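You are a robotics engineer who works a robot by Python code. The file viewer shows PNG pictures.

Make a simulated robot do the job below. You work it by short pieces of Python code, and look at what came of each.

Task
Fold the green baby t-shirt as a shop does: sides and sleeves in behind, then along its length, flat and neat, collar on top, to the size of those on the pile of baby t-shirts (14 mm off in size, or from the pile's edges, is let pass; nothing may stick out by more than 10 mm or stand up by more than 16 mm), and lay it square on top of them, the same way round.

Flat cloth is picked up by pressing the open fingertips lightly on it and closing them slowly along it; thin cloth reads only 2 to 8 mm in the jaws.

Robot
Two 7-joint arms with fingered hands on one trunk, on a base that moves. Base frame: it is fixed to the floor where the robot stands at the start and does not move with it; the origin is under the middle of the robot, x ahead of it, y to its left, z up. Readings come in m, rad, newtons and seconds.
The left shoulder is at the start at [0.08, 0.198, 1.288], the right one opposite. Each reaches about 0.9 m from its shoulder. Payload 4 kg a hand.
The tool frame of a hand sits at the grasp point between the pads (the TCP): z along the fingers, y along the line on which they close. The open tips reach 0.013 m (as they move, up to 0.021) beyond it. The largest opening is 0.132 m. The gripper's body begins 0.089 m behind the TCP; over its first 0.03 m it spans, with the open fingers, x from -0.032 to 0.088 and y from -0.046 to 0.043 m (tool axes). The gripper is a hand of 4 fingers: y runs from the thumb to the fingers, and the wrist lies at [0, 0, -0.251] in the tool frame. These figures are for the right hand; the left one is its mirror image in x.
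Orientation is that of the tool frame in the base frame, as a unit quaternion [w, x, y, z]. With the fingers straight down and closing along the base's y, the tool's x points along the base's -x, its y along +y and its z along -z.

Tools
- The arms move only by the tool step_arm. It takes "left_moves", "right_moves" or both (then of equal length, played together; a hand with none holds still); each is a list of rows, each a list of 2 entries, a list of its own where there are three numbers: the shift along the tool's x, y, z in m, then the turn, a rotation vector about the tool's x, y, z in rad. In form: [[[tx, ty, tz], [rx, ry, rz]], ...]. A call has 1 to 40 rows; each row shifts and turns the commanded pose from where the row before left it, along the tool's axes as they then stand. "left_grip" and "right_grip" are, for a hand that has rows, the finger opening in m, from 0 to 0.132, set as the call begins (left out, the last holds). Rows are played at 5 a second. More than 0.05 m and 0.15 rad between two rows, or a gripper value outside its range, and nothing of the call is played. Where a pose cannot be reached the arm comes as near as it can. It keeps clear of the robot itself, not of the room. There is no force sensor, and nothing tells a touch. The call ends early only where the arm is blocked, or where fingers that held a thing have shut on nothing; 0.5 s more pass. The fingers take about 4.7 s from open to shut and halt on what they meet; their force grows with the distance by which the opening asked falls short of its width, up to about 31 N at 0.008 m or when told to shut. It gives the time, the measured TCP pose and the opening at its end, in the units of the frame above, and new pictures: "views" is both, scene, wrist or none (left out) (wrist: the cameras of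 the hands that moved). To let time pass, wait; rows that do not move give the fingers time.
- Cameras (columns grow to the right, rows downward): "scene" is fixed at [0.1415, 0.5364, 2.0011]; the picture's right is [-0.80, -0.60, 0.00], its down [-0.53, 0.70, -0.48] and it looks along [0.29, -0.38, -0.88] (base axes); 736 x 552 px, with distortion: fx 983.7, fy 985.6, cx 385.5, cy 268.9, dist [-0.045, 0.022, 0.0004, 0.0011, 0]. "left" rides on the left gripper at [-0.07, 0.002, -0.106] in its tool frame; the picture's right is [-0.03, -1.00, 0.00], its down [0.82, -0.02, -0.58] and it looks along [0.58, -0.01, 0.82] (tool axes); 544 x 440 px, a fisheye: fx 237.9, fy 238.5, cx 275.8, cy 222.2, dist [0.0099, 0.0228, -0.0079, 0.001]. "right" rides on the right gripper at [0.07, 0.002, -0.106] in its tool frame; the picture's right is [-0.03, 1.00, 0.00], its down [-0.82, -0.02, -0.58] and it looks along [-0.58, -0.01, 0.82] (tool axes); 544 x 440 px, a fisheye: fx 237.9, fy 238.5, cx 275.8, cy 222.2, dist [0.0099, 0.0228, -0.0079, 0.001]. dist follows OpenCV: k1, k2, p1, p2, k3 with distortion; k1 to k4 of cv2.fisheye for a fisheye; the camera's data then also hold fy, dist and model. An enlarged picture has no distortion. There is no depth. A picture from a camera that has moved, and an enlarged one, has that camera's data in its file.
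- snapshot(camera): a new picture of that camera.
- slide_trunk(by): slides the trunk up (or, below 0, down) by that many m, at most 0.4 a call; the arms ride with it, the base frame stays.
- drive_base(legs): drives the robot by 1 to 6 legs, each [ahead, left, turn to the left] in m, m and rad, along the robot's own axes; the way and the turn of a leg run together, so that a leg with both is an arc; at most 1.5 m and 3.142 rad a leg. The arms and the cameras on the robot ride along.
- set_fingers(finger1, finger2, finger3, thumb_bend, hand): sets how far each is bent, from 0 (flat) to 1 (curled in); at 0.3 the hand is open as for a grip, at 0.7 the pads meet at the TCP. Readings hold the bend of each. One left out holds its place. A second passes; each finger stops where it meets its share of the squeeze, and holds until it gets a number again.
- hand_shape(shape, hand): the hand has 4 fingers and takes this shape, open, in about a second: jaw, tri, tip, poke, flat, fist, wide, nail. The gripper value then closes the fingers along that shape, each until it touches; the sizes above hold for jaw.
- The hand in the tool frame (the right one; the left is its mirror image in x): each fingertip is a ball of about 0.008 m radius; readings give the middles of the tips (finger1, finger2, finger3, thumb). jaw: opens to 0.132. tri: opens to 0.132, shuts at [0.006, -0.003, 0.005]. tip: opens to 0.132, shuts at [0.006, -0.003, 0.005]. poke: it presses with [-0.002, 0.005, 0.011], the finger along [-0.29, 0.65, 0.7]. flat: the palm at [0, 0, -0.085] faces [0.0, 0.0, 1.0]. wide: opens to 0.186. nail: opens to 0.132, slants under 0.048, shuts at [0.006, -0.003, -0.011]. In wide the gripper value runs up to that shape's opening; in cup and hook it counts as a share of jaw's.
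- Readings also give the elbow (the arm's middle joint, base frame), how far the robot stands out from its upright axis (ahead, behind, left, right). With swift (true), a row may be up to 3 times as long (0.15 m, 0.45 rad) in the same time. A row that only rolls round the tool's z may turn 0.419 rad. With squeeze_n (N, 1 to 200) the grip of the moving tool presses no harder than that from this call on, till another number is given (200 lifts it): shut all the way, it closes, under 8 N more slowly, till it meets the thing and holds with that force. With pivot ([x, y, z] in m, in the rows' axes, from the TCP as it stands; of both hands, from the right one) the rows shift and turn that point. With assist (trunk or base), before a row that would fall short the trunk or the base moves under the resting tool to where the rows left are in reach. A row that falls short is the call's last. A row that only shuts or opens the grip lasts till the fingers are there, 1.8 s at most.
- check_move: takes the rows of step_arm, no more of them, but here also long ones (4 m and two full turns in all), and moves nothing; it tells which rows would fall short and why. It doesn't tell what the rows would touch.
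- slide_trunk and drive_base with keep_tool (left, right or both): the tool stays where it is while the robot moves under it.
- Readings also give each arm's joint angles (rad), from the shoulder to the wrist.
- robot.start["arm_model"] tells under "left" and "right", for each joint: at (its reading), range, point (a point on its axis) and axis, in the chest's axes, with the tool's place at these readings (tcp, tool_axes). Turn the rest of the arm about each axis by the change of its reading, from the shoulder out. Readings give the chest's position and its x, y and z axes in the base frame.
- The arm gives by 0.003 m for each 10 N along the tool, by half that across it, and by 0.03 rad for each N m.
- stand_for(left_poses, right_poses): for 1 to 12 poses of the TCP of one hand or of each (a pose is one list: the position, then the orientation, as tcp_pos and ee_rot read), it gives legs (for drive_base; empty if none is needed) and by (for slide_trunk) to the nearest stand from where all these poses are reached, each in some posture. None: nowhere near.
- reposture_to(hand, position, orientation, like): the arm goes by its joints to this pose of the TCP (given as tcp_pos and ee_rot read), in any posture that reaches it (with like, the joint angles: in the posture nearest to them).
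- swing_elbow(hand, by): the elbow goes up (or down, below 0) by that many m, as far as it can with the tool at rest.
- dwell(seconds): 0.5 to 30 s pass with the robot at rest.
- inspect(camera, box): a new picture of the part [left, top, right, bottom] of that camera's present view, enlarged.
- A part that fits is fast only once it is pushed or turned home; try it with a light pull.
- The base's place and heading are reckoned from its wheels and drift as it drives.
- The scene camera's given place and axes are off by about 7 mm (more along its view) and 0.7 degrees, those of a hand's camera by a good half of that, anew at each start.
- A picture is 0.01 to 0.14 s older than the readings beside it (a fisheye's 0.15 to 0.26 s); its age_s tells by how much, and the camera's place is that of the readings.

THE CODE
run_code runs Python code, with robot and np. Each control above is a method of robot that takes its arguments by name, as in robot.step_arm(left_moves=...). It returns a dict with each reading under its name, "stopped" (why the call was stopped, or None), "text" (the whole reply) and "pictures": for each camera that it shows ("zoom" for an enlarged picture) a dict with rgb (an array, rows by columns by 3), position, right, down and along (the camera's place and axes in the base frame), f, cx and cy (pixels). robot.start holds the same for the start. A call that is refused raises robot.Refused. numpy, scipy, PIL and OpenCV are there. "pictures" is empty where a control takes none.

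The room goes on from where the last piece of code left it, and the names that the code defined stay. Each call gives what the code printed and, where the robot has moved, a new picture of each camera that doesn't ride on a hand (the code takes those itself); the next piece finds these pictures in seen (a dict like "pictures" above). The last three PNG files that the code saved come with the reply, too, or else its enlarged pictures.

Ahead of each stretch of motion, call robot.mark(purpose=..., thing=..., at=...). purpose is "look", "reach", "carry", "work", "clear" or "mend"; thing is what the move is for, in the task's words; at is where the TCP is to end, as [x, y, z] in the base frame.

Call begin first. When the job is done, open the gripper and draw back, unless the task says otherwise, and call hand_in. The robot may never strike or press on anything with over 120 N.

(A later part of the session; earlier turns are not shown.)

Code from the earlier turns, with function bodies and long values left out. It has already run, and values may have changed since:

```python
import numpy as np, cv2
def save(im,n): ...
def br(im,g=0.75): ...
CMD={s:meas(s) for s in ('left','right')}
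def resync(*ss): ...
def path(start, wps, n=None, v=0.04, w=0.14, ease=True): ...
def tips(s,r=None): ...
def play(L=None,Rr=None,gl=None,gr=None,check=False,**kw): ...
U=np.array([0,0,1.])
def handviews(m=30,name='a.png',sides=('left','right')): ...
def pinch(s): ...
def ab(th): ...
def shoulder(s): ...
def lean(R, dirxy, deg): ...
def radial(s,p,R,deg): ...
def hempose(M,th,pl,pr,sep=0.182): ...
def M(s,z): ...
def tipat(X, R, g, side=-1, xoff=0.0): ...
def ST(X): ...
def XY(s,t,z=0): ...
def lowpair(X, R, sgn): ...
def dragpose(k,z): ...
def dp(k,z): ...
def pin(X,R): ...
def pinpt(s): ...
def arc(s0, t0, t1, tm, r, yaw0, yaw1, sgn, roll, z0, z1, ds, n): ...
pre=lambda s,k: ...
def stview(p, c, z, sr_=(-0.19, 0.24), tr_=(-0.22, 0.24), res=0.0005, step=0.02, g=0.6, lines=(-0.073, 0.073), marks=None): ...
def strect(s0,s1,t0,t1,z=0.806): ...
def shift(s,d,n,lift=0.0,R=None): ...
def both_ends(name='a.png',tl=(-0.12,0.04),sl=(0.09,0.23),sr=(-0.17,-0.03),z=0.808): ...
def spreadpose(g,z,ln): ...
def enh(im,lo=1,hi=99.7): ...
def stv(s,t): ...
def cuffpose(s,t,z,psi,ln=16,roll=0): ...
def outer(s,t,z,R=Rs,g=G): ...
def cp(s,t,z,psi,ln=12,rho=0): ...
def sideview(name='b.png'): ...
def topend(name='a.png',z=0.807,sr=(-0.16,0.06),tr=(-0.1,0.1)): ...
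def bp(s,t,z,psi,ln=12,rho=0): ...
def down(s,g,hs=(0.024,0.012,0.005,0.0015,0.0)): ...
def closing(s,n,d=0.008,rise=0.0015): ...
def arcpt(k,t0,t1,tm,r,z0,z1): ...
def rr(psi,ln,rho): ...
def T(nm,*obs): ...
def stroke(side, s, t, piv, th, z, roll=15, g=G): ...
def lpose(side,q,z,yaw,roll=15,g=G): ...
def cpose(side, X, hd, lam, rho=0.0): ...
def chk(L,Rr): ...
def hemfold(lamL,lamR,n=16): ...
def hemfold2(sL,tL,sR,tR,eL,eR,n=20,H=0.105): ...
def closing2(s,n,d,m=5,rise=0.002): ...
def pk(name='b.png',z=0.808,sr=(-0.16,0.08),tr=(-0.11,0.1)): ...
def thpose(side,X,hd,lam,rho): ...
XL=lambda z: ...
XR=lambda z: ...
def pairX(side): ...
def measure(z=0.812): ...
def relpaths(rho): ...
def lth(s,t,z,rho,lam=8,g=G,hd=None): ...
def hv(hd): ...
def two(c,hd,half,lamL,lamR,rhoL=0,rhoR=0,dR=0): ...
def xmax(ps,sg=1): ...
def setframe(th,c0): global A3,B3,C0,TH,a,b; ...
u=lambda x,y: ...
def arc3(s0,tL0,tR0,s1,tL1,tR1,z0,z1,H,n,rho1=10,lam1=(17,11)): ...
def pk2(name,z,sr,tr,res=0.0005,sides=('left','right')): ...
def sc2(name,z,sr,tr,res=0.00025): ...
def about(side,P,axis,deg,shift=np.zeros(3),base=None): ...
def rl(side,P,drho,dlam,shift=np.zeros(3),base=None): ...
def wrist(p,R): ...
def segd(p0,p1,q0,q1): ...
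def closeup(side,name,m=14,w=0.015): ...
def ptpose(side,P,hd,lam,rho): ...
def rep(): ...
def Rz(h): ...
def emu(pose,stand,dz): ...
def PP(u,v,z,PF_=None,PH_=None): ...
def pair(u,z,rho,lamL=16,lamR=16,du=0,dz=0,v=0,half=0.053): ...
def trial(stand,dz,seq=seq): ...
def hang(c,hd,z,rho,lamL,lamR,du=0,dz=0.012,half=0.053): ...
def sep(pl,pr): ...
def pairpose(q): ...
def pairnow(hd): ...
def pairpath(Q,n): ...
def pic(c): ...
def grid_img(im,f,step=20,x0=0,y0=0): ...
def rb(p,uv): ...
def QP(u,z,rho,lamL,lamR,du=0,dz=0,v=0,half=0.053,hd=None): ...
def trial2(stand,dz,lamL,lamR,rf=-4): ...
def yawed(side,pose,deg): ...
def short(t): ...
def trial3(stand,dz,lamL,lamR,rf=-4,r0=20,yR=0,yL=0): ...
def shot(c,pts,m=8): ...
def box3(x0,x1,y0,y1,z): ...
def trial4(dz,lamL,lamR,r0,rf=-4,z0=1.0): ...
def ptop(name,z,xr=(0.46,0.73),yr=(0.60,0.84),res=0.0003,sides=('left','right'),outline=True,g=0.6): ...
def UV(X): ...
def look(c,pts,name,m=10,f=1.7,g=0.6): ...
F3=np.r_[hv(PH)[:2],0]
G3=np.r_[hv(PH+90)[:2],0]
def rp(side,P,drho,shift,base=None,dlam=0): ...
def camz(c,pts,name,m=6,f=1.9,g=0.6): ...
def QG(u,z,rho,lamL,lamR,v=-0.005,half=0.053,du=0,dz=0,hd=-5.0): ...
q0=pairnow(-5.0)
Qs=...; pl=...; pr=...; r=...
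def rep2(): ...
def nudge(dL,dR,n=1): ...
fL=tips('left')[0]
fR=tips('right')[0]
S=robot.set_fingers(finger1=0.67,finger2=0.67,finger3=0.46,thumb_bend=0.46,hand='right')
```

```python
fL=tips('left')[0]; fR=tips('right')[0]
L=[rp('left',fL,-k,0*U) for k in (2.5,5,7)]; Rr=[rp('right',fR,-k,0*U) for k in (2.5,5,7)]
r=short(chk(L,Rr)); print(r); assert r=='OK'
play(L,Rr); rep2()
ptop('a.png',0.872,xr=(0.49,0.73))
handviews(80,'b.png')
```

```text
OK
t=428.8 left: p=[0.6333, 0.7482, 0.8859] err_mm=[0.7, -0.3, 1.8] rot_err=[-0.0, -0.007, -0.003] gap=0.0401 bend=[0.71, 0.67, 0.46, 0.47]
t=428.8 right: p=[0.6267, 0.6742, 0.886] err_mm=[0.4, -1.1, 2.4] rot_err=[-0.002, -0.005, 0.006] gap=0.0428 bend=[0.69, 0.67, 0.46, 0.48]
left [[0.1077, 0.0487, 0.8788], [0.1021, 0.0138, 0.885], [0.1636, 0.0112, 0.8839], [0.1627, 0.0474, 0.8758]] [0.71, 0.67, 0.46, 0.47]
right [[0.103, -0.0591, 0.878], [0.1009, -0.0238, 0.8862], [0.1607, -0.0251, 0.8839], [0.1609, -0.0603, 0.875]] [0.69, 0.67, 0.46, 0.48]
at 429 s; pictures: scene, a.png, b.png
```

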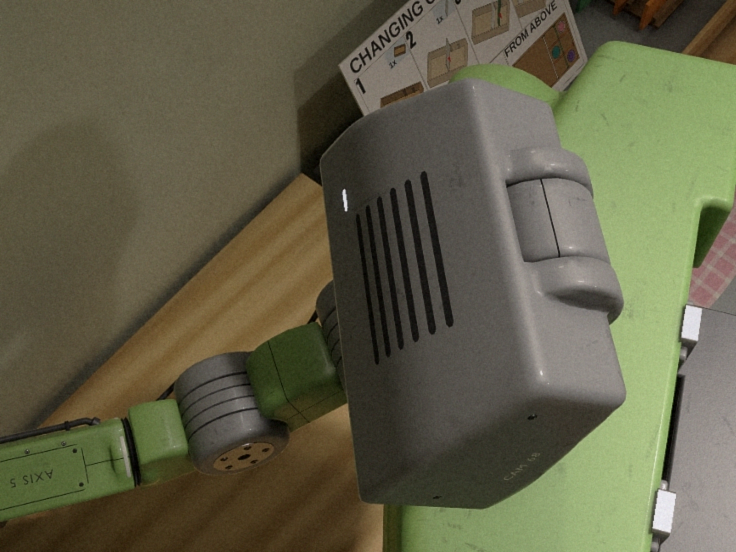

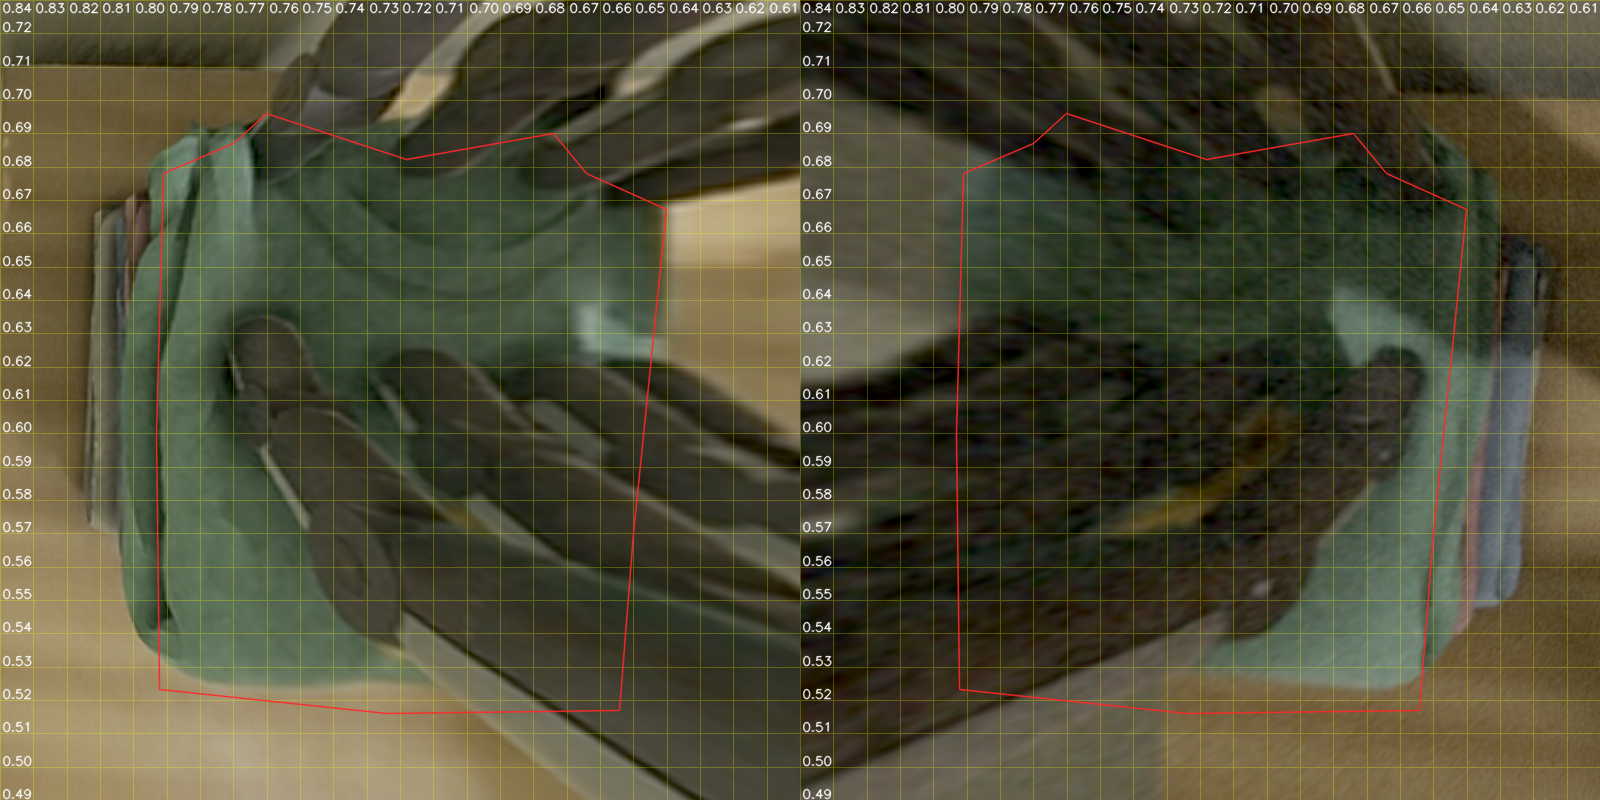

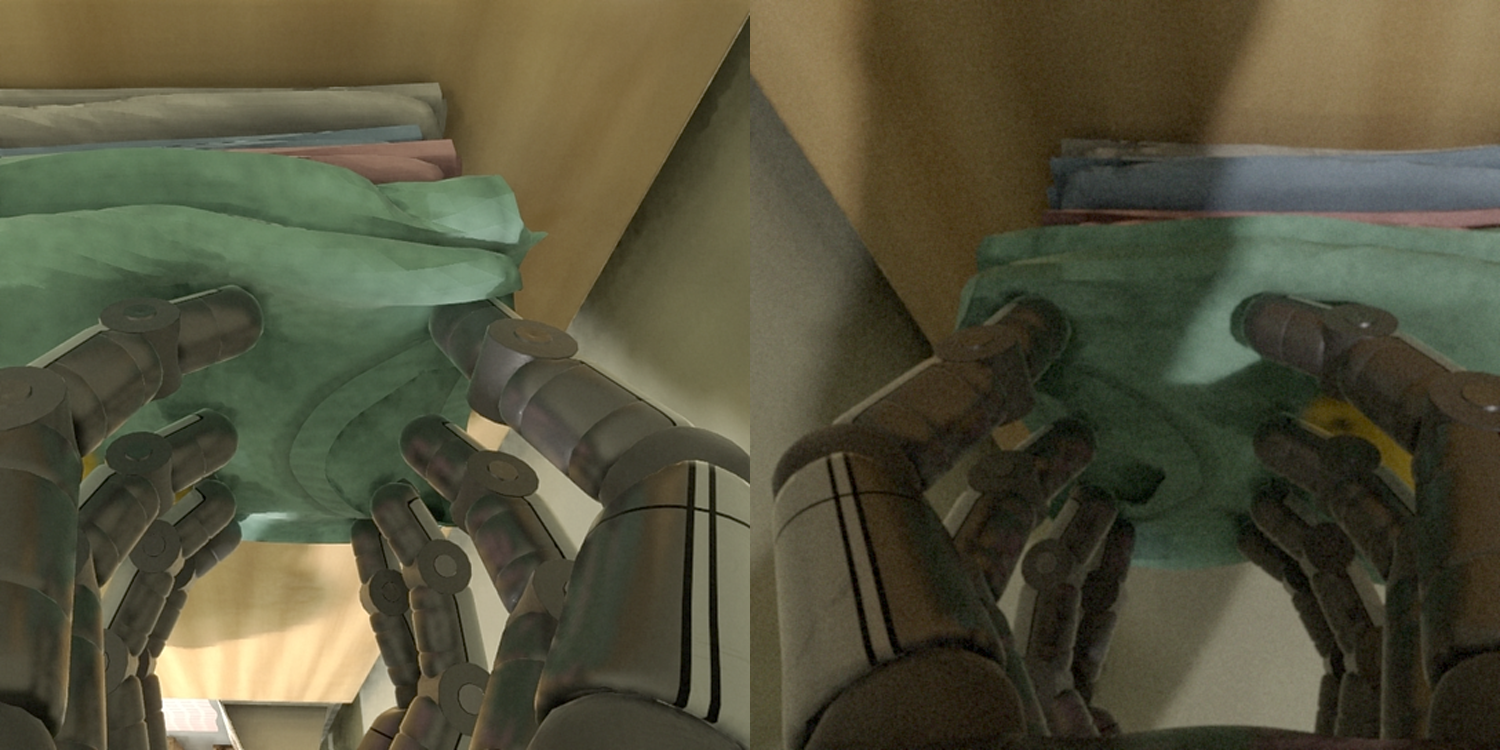

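```python
robot.mark(purpose='carry',thing='square the green baby t-shirt on the pile',at=(CMD['left'][0]-0.014*F3).tolist())
def slideboth(du,dv,deg,n,dz=0):
    c=(tips('left')[[0,3]].mean(0)+tips('right')[[0,3]].mean(0))/2-0.04*F3
    ks=np.arange(1,n+1)/n
    L=[about('left',c,U,deg*k,(du*F3+dv*G3)*k+dz*U) for k in ks]; Rr=[about('right',c,U,deg*k,(du*F3+dv*G3)*k+dz*U) for k in ks]
    r=short(chk(L,Rr)); assert r=='OK',r
    play(L,Rr)
slideboth(-0.0075,0,0.8,4,dz=0.0008); rep2()
ptop('a.png',0.872,xr=(0.49,0.73))
handviews(80,'b.png')
```

```text
t=430.2 left: p=[0.6257, 0.7482, 0.8862] err_mm=[1.1, -1.1, 1.3] rot_err=[0.001, -0.005, -0.008] gap=0.0405 bend=[0.71, 0.67, 0.46, 0.47]
t=430.2 right: p=[0.621, 0.6754, 0.8862] err_mm=[1.6, -0.6, 1.8] rot_err=[-0.006, -0.007, 0.0] gap=0.0456 bend=[0.69, 0.67, 0.46, 0.45]
left [[0.0999, 0.0481, 0.8792], [0.0947, 0.0132, 0.8853], [0.1562, 0.0112, 0.884], [0.1567, 0.0479, 0.8755]] [0.71, 0.67, 0.46, 0.47]
right [[0.0974, -0.0581, 0.878], [0.0949, -0.023, 0.8863], [0.1548, -0.0239, 0.8841], [0.1579, -0.0585, 0.8765]] [0.69, 0.67, 0.46, 0.45]
at 430 s; pictures: scene, a.png, b.png
```

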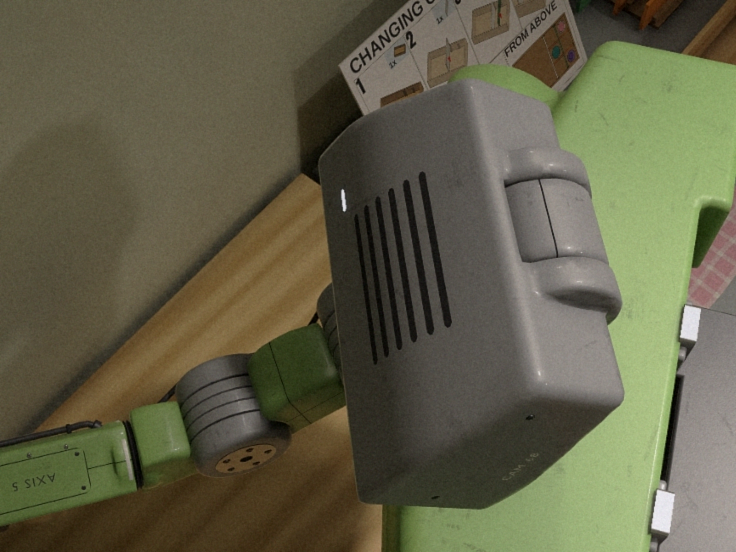

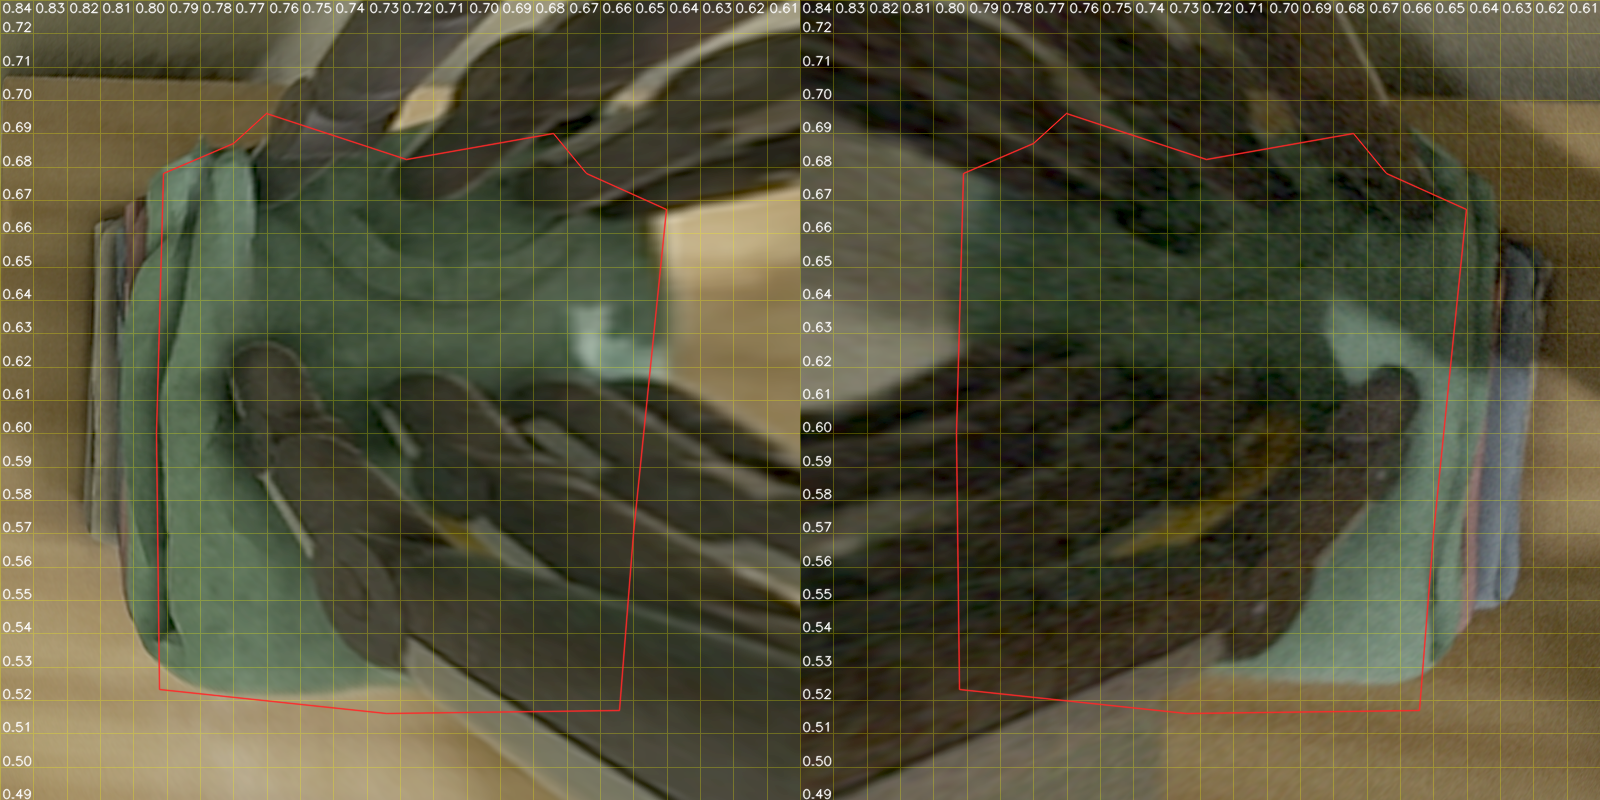

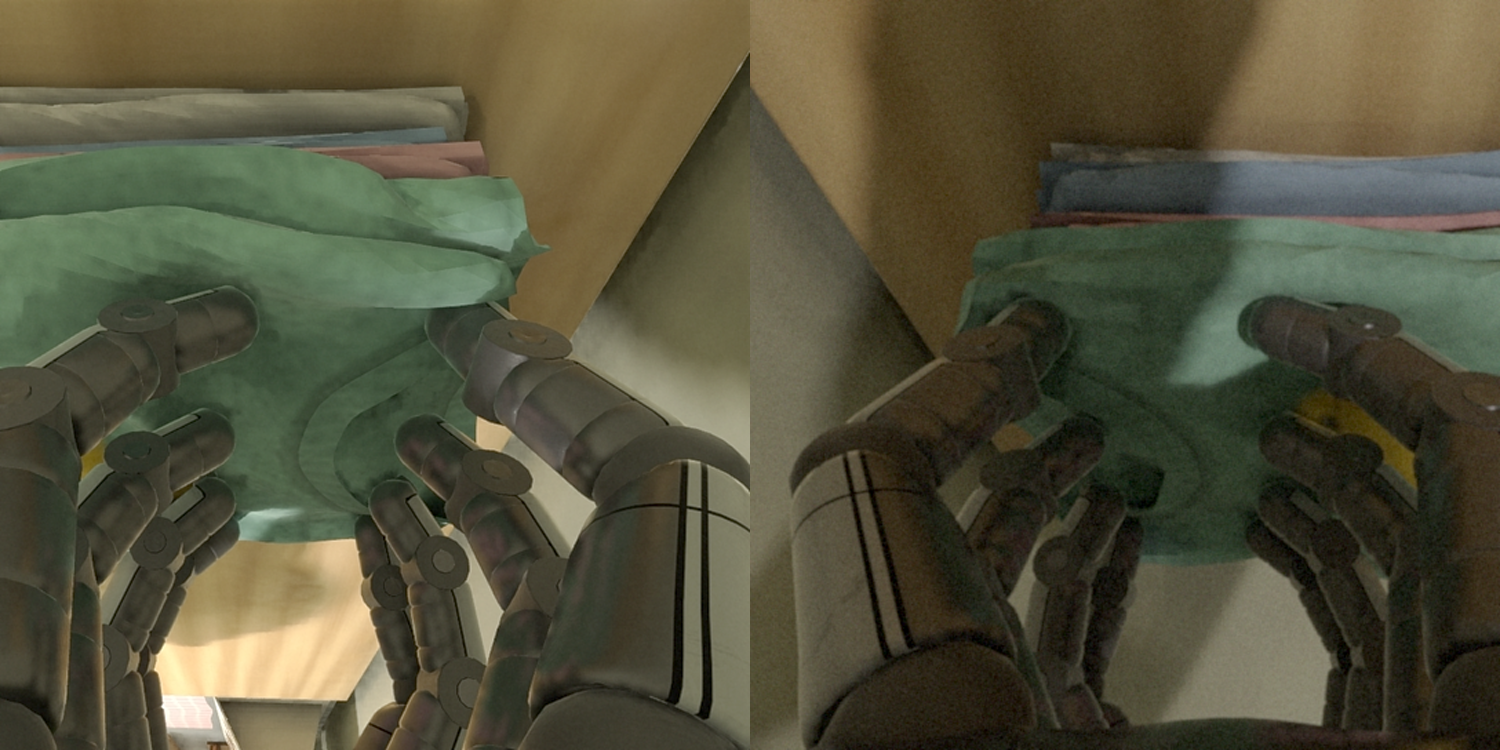

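```python
nudge(-0.006*F3+0.0002*U,-0.0085*F3+0.001*U,5); rep2()
ptop('a.png',0.872,xr=(0.49,0.73))
handviews(80,'b.png')
```

```text
t=431.6 left: p=[0.6193, 0.7492, 0.8866] err_mm=[0.7, -0.5, 1.5] rot_err=[0.002, -0.005, -0.005] gap=0.0407 bend=[0.71, 0.67, 0.46, 0.47]
t=431.6 right: p=[0.6119, 0.6757, 0.8869] err_mm=[1.0, -0.8, 1.5] rot_err=[-0.005, -0.006, 0.0] gap=0.0456 bend=[0.69, 0.67, 0.46, 0.45]
left [[0.0934, 0.0487, 0.8796], [0.0883, 0.0137, 0.8857], [0.1498, 0.012, 0.8844], [0.1502, 0.0487, 0.8758]] [0.71, 0.67, 0.46, 0.47]
right [[0.0883, -0.0584, 0.8787], [0.0858, -0.0233, 0.8871], [0.1457, -0.0242, 0.8848], [0.1488, -0.0588, 0.8772]] [0.69, 0.67, 0.46, 0.45]
at 432 s; pictures: scene, a.png, b.png
```

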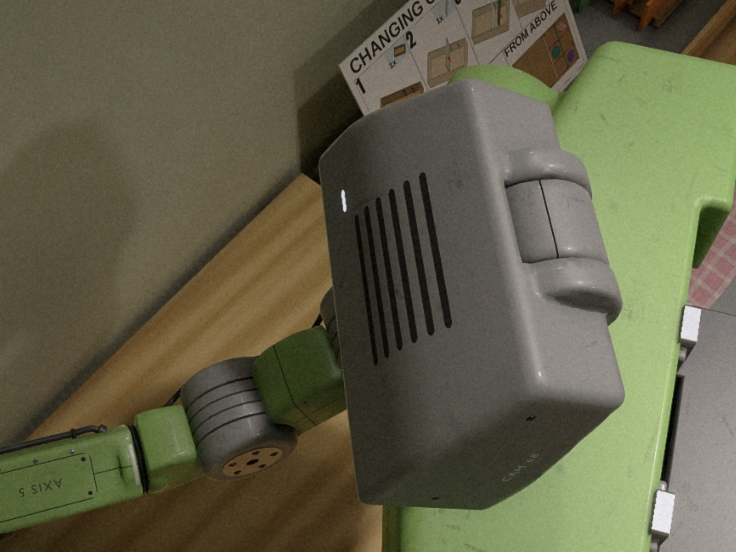

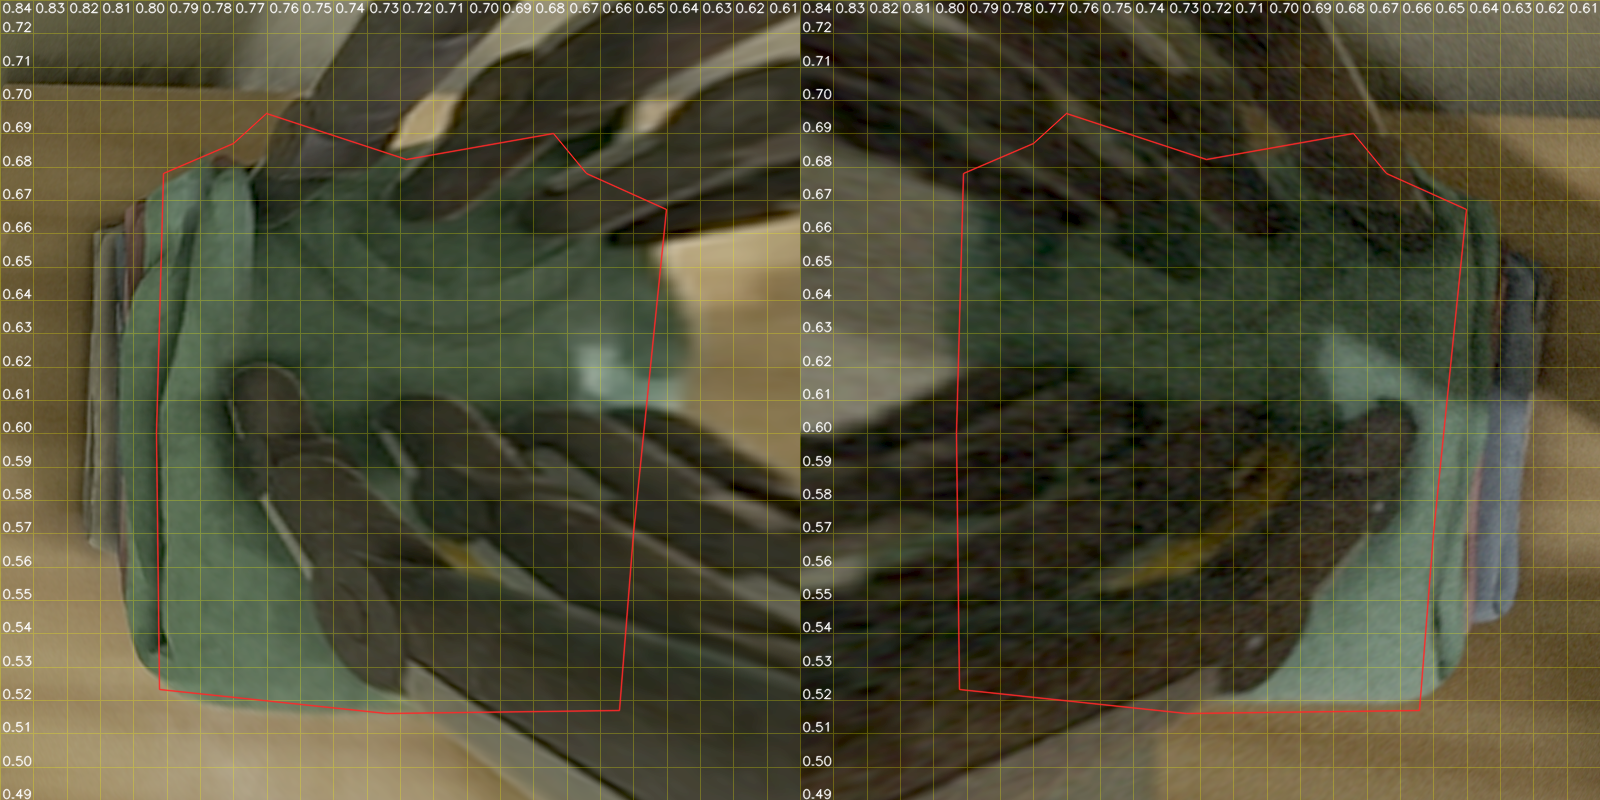

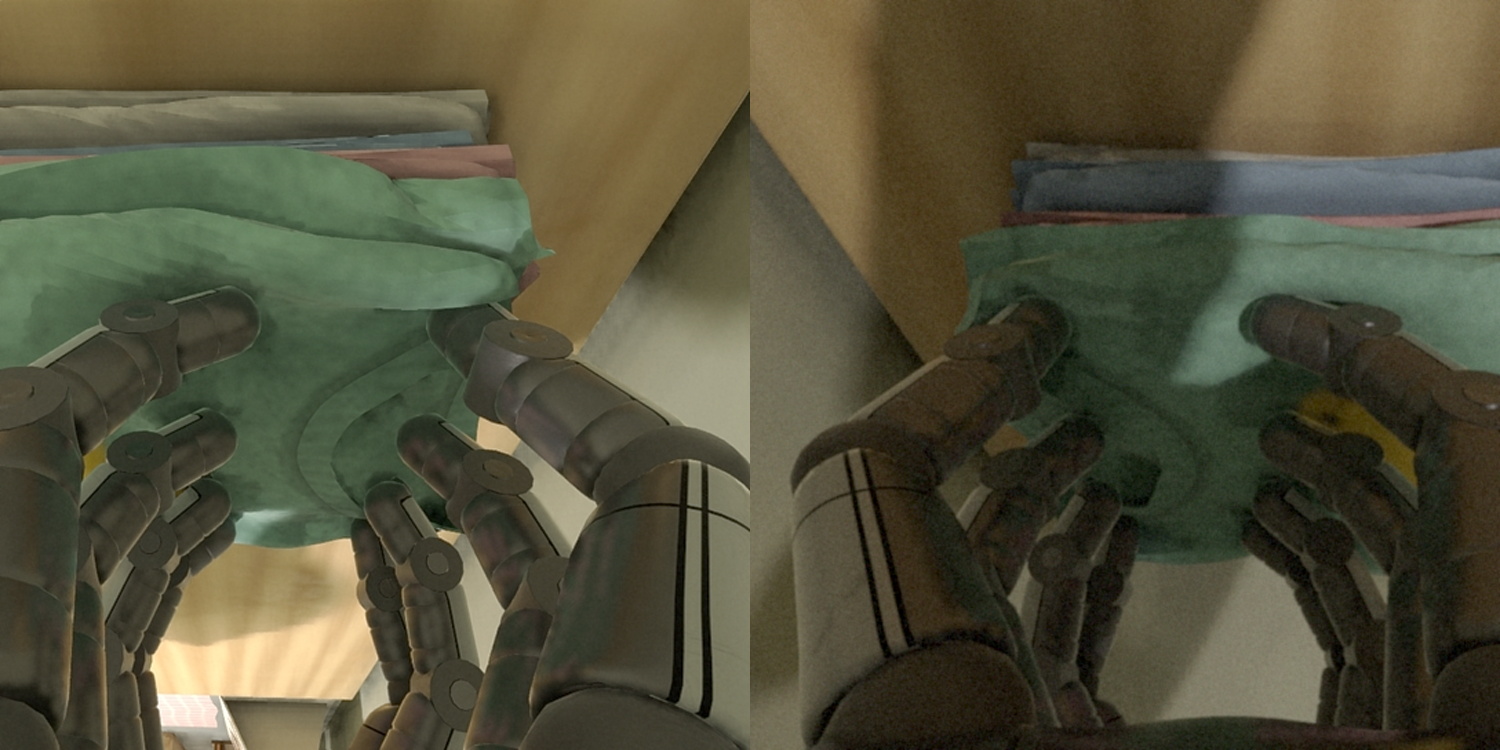

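```python
q0=pairnow(-4.2); print(q0.round(3))
q1=q0.copy(); q1[2]+=0.018
Qs=[q0,q1,QG(0.09,0.955,3,15,17,v=-0.003,half=0.066,hd=-3.6)]
pl,pr=pairpath(Qs,14); r=short(chk(pl,pr)); print(r); assert r=='OK'
robot.mark(purpose='clear',thing='folded green baby t-shirt',at=pl[-1][0].tolist())
play(pl[:4],pr[:4])
play(pl[4:],pr[4:],0.132,0.132)
print(S['left_finger_gap'],S['right_finger_gap'])
def getpair(z=0.872):
    o={}
    for c in ('left','right'):
        p,q=shot(c,box3(0.50,0.715,0.625,0.815,z),4); o[c]=q
    return o
G=getpair()
ptop('a.png',0.876,xr=(0.49,0.73))
save(np.hstack([cv2.resize(br(G[c]['rgb'],0.55),None,fx=1.45,fy=1.45,interpolation=cv2.INTER_CUBIC) for c in ('left','right')]),'b.png')
print(G['left']['position'],G['right']['position'])
```

```text
[ 0.614  0.713  0.876 -4.2   -1.498 -1.499 14.134 13.866  0.002  0.     0.053]
OK
t=432.8 left: p=[0.6181, 0.7493, 0.9035] err_mm=[-0.5, -0.4, -0.6] rot_err=[0.0, -0.003, -0.004] gap=0.0451 bend=[0.67, 0.67, 0.46, 0.47]
t=432.8 right: p=[0.6108, 0.6759, 0.9044] err_mm=[-0.1, -0.6, 0.0] rot_err=[-0.003, -0.001, -0.002] gap=0.0454 bend=[0.67, 0.67, 0.46, 0.46]
t=435.3 left: p=[0.608, 0.7653, 0.964] err_mm=[-0.3, 0.1, -0.5] rot_err=[-0.001, -0.002, -0.001] gap=0.1321 bend=[0.3, 0.3, 0.3, 0.3]
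t=435.3 right: p=[0.6017, 0.6643, 0.9653] err_mm=[-0.3, -0.9, 0.3] rot_err=[0.0, 0.002, -0.002] gap=0.1319 bend=[0.3, 0.3, 0.3, 0.3]
0.1321 0.1319
[0.609 0.86  1.048] [0.59  0.567 1.046]
at 435 s; pictures: scene, a.png, b.png
```

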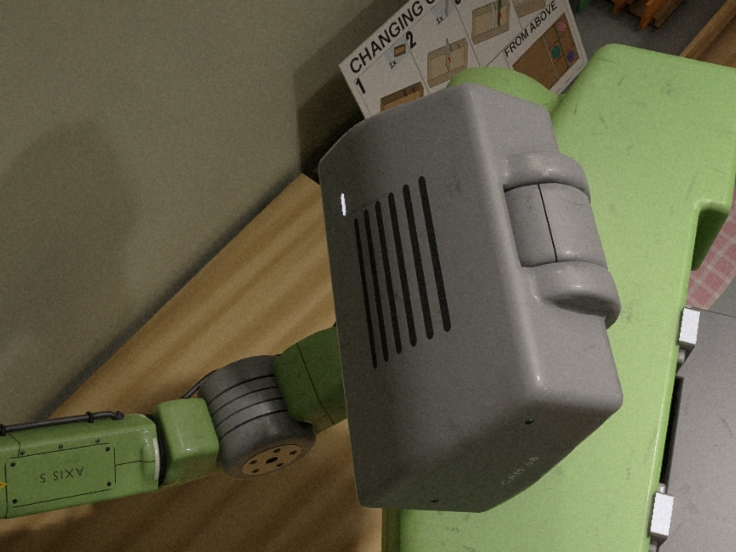

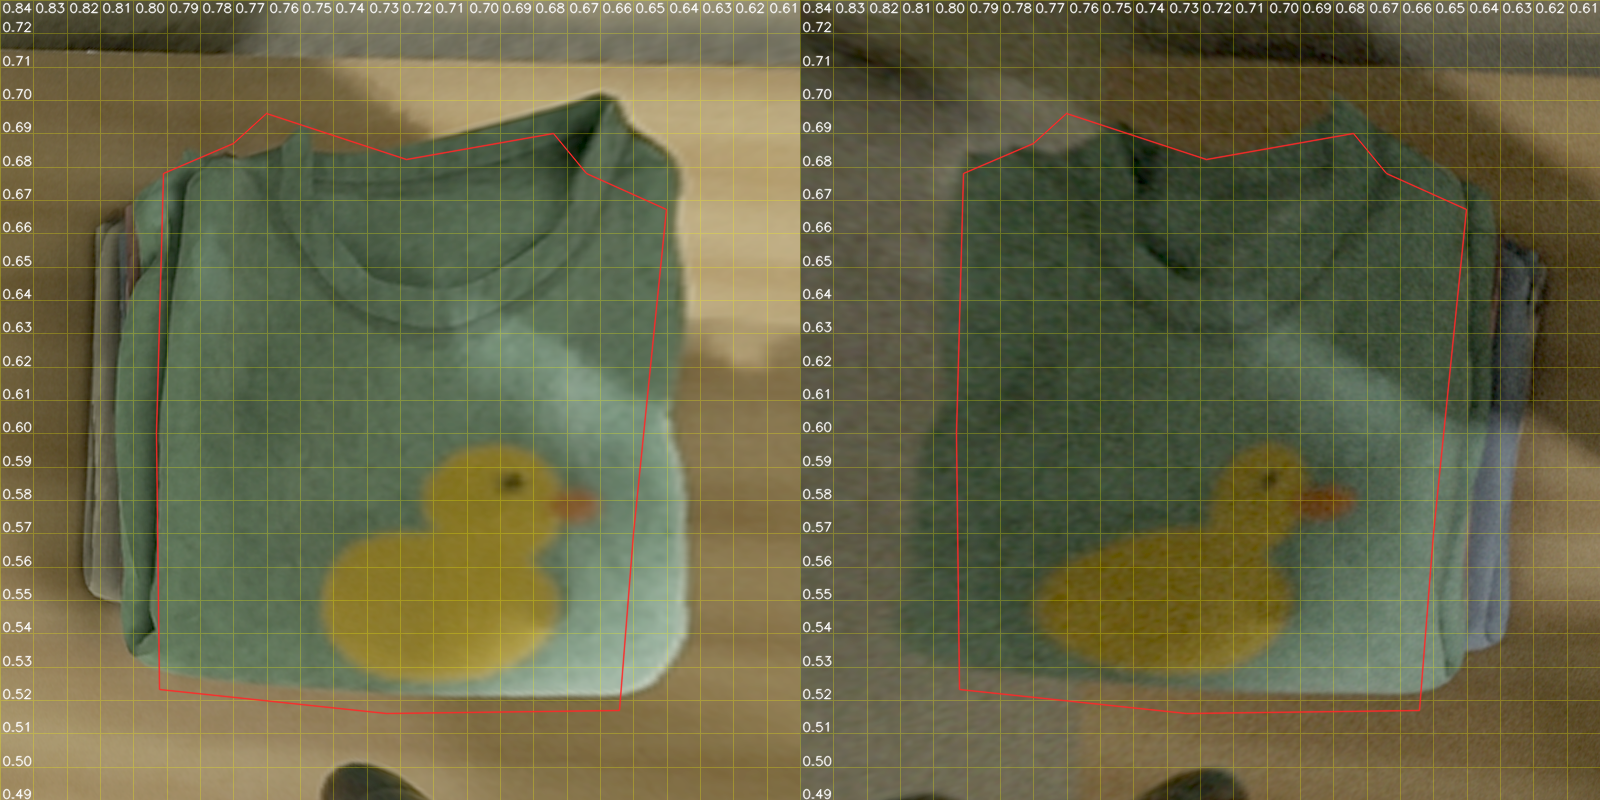

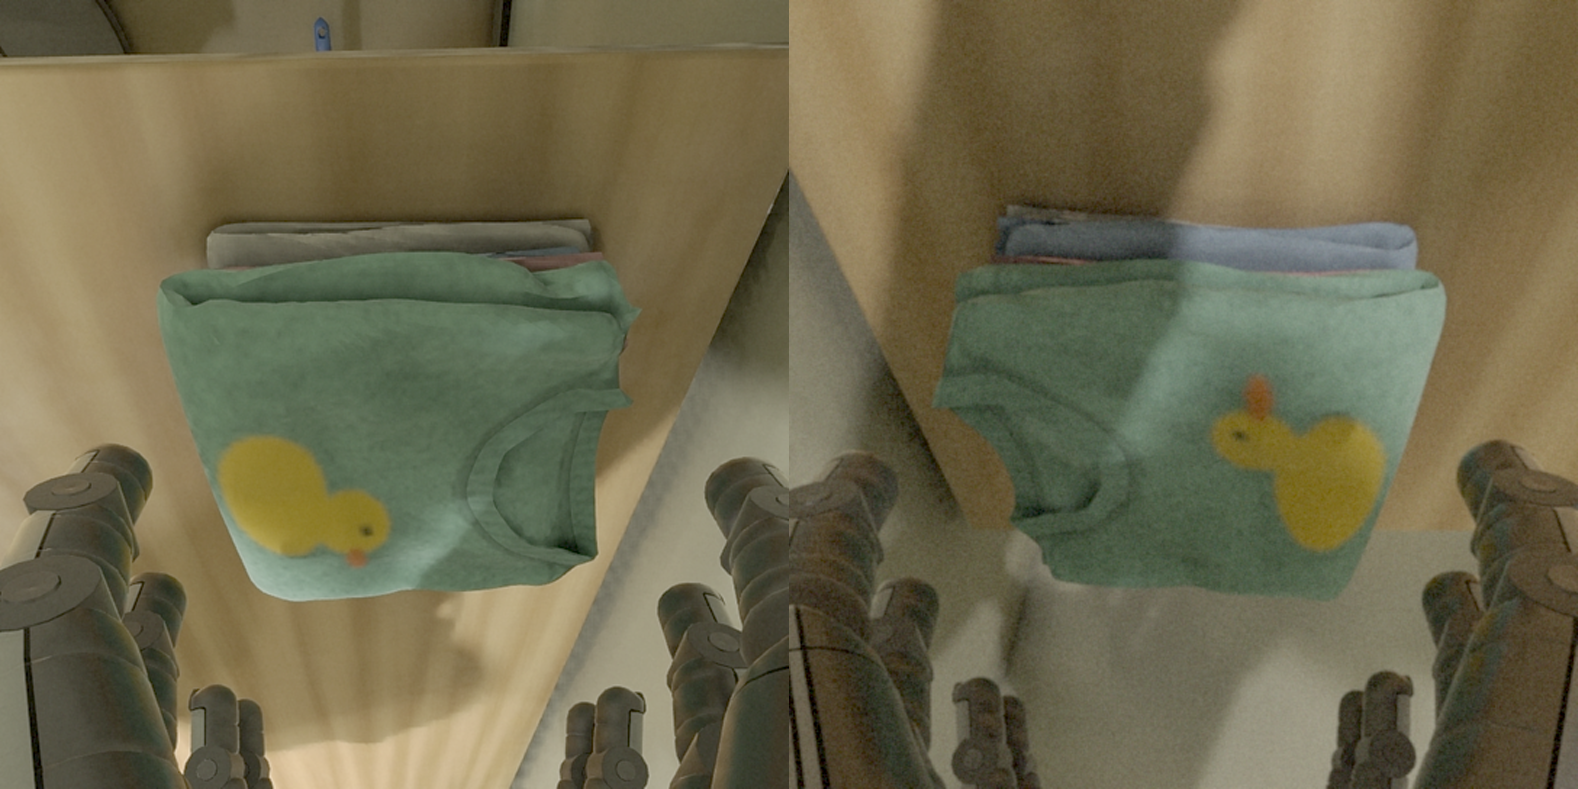

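```python
def inner(side,u,v,z,lam,rho=0,hd=-3.0):
    X=PP(u,v,z); p,R=cpose(side,X,hd,lam,rho)
    xo=-0.018 if side=='left' else 0.018
    return (X-R@np.array([-xo,0,0.005]),R)
lamS=(4,8)
wl=[inner('left',0.094,0.075,0.935,9,2),inner('left',0.094,0.097,0.895,lamS[0]),inner('left',0.094,0.097,0.869,lamS[0])]
wr=[inner('right',0.094,-0.075,0.935,12,2),inner('right',0.094,-0.094,0.895,lamS[1]),inner('right',0.094,-0.094,0.868,lamS[1])]
pl=path(CMD['left'],wl,n=14); pr=path(CMD['right'],wr,n=14)
sq_l=[inner('left',0.094,v,z,lamS[0]) for v,z in ((0.094,0.8685),(0.089,0.8685),(0.085,0.869),(0.0815,0.8705),(0.079,0.872))]
sq_r=[inner('right',0.094,v,z,lamS[1]) for v,z in ((-0.091,0.868),(-0.0875,0.868),(-0.085,0.869),(-0.083,0.870),(-0.0815,0.871))]
print(short(chk(pl+sq_l,pr+sq_r)))
for (p,R) in pl[::2]+pl[-1:]: print(UV(p+R@np.array([0.018,0,0.005])).round(3),UV(p+R@np.array([-0.018,0,0.005])).round(3))
```

```text
OK
[0.09  0.034 0.962] [0.091 0.069 0.953]
[0.092 0.053 0.953] [0.092 0.088 0.945]
[0.094 0.068 0.941] [0.094 0.104 0.935]
[0.094 0.081 0.928] [0.094 0.117 0.923]
[0.094 0.093 0.91 ] [0.094 0.129 0.906]
[0.094 0.097 0.891] [0.094 0.133 0.888]
[0.094 0.097 0.874] [0.094 0.133 0.871]
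[0.094 0.097 0.869] [0.094 0.133 0.866]
at 435 s; pictures: scene
```

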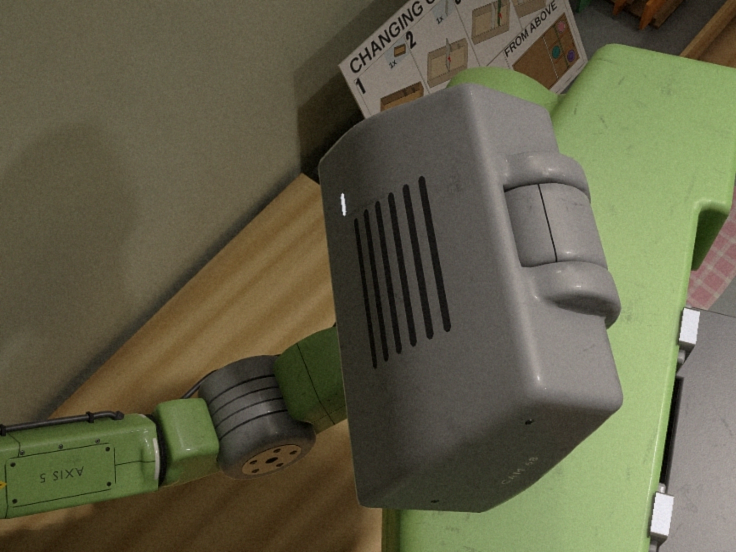

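```python
pl=path(CMD['left'],wl,n=18); pr=path(CMD['right'],wr,n=18)
robot.mark(purpose='work',thing='square the sides of the green baby t-shirt',at=sq_l[-1][0].tolist())
play(pl,pr,0.034,0.034); rep2()
ptop('a.png',0.866,xr=(0.49,0.73),yr=(0.59,0.85))
handviews(70,'b.png')
```

```text
t=439.3 left: p=[0.6162, 0.833, 0.8725] err_mm=[-0.7, -0.2, -0.2] rot_err=[-0.002, -0.0, 0.0] gap=0.0336 bend=[0.6, 0.6, 0.6, 0.6]
t=439.3 right: p=[0.6025, 0.6057, 0.8709] err_mm=[-0.4, -0.1, 0.5] rot_err=[-0.002, 0.002, 0.001] gap=0.0328 bend=[0.6, 0.6, 0.6, 0.6]
left [[0.0683, 0.1327, 0.8664], [0.0682, 0.0963, 0.8679], [0.1175, 0.0977, 0.869], [0.1184, 0.1335, 0.866]] [0.6, 0.6, 0.6, 0.6]
right [[0.0691, -0.1304, 0.8635], [0.0683, -0.0949, 0.8686], [0.1175, -0.0937, 0.8685], [0.1189, -0.1296, 0.8624]] [0.6, 0.6, 0.6, 0.6]
at 439 s; pictures: scene, a.png, b.png
```

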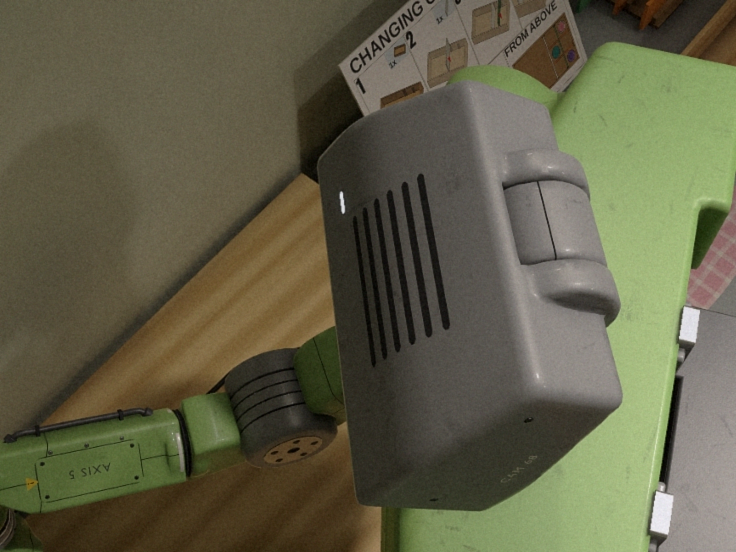

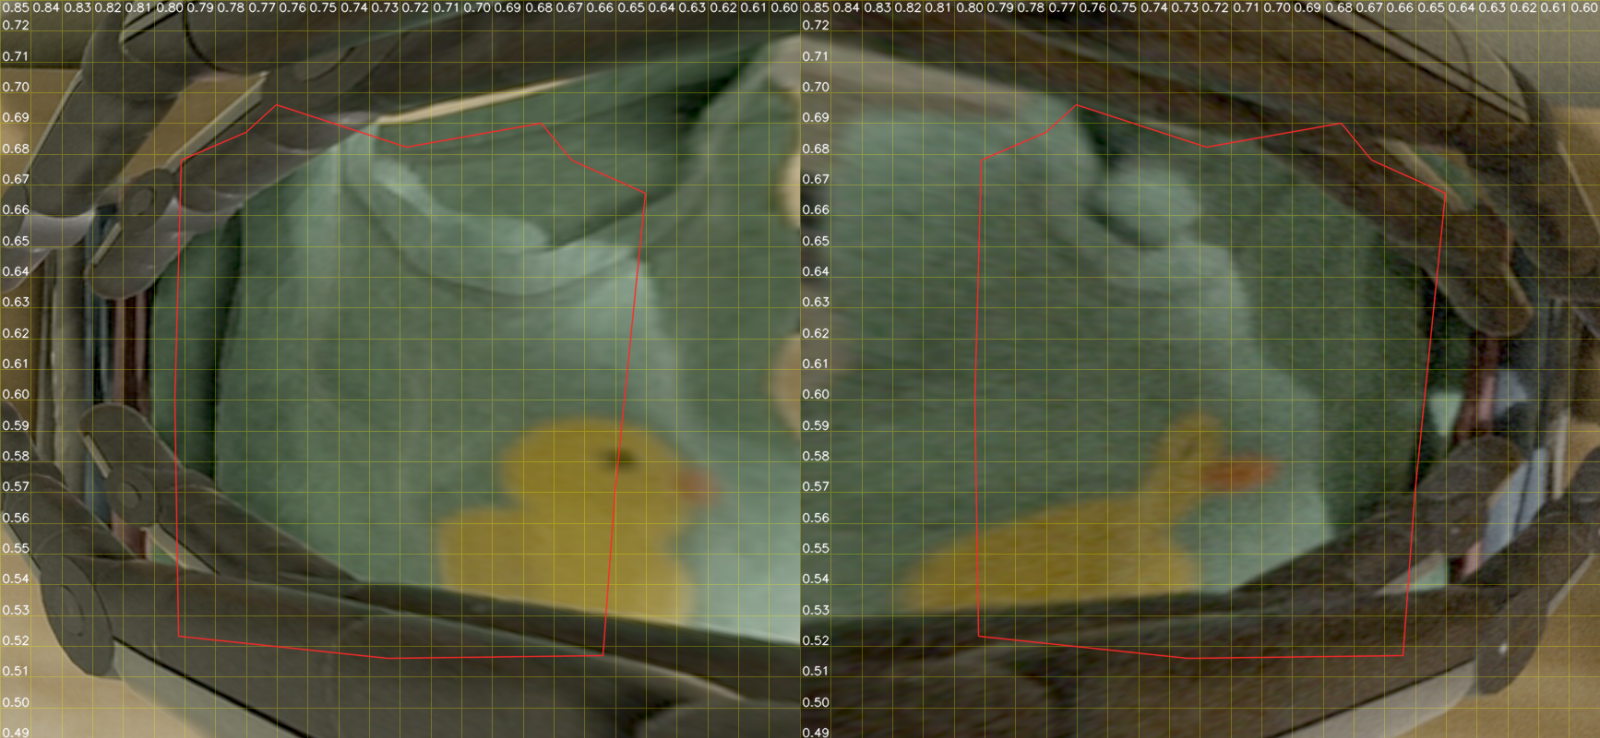

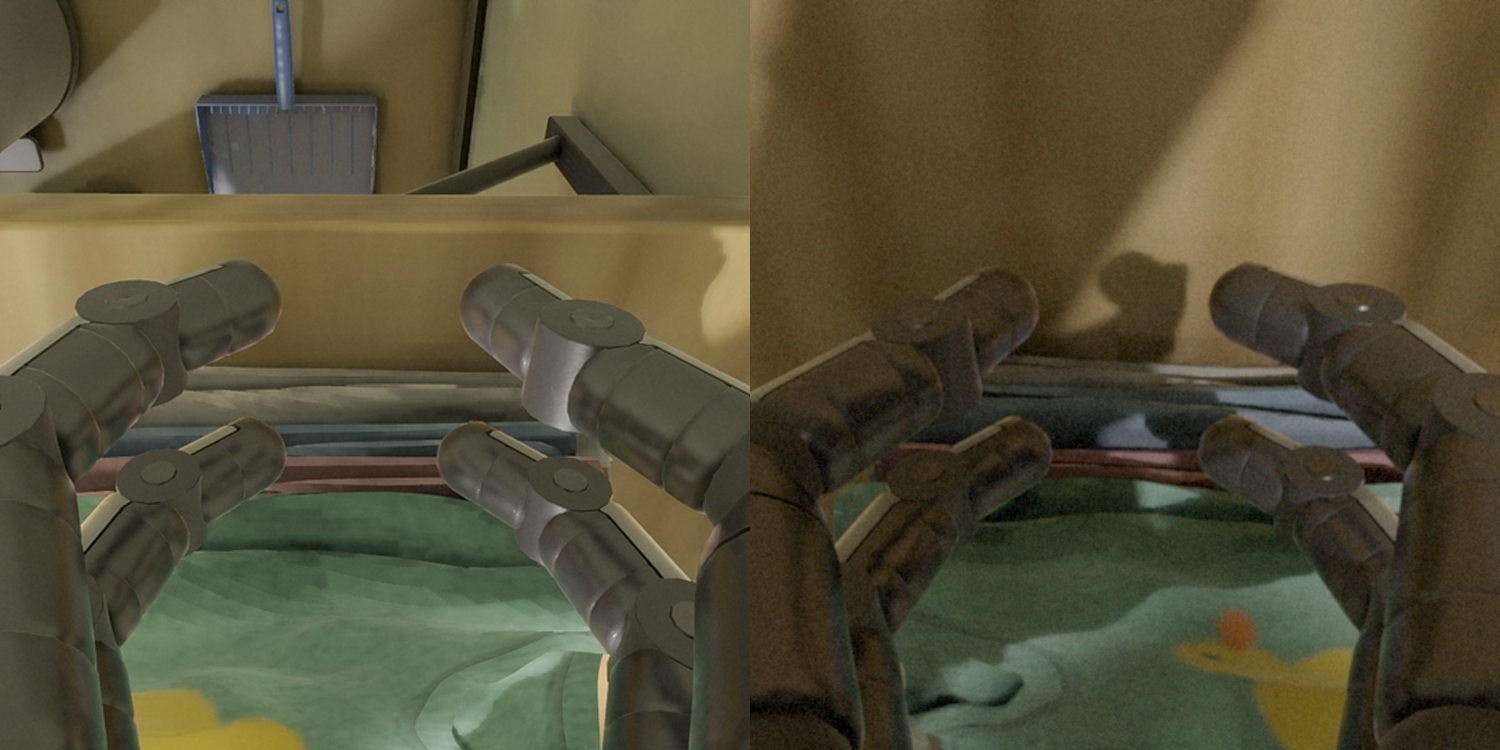

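```python
play(sq_l,sq_r); rep2()
ptop('a.png',0.866,xr=(0.49,0.73),yr=(0.59,0.85))
handviews(70,'b.png')
```

```text
t=440.7 left: p=[0.6156, 0.8151, 0.8748] err_mm=[-0.1, -0.1, -0.9] rot_err=[-0.002, -0.0, -0.003] gap=0.0336 bend=[0.6, 0.6, 0.6, 0.6]
t=440.7 right: p=[0.6029, 0.6174, 0.8732] err_mm=[-0.8, -0.9, -0.2] rot_err=[-0.002, 0.002, 0.001] gap=0.0328 bend=[0.6, 0.6, 0.6, 0.6]
left [[0.0689, 0.1149, 0.8687], [0.0686, 0.0785, 0.8702], [0.119, 0.0799, 0.8716], [0.1189, 0.1155, 0.8683]] [0.6, 0.6, 0.6, 0.6]
right [[0.0687, -0.1187, 0.8658], [0.068, -0.0832, 0.8709], [0.1172, -0.0819, 0.8708], [0.1186, -0.1179, 0.8647]] [0.6, 0.6, 0.6, 0.6]
at 441 s; pictures: scene, a.png, b.png
```

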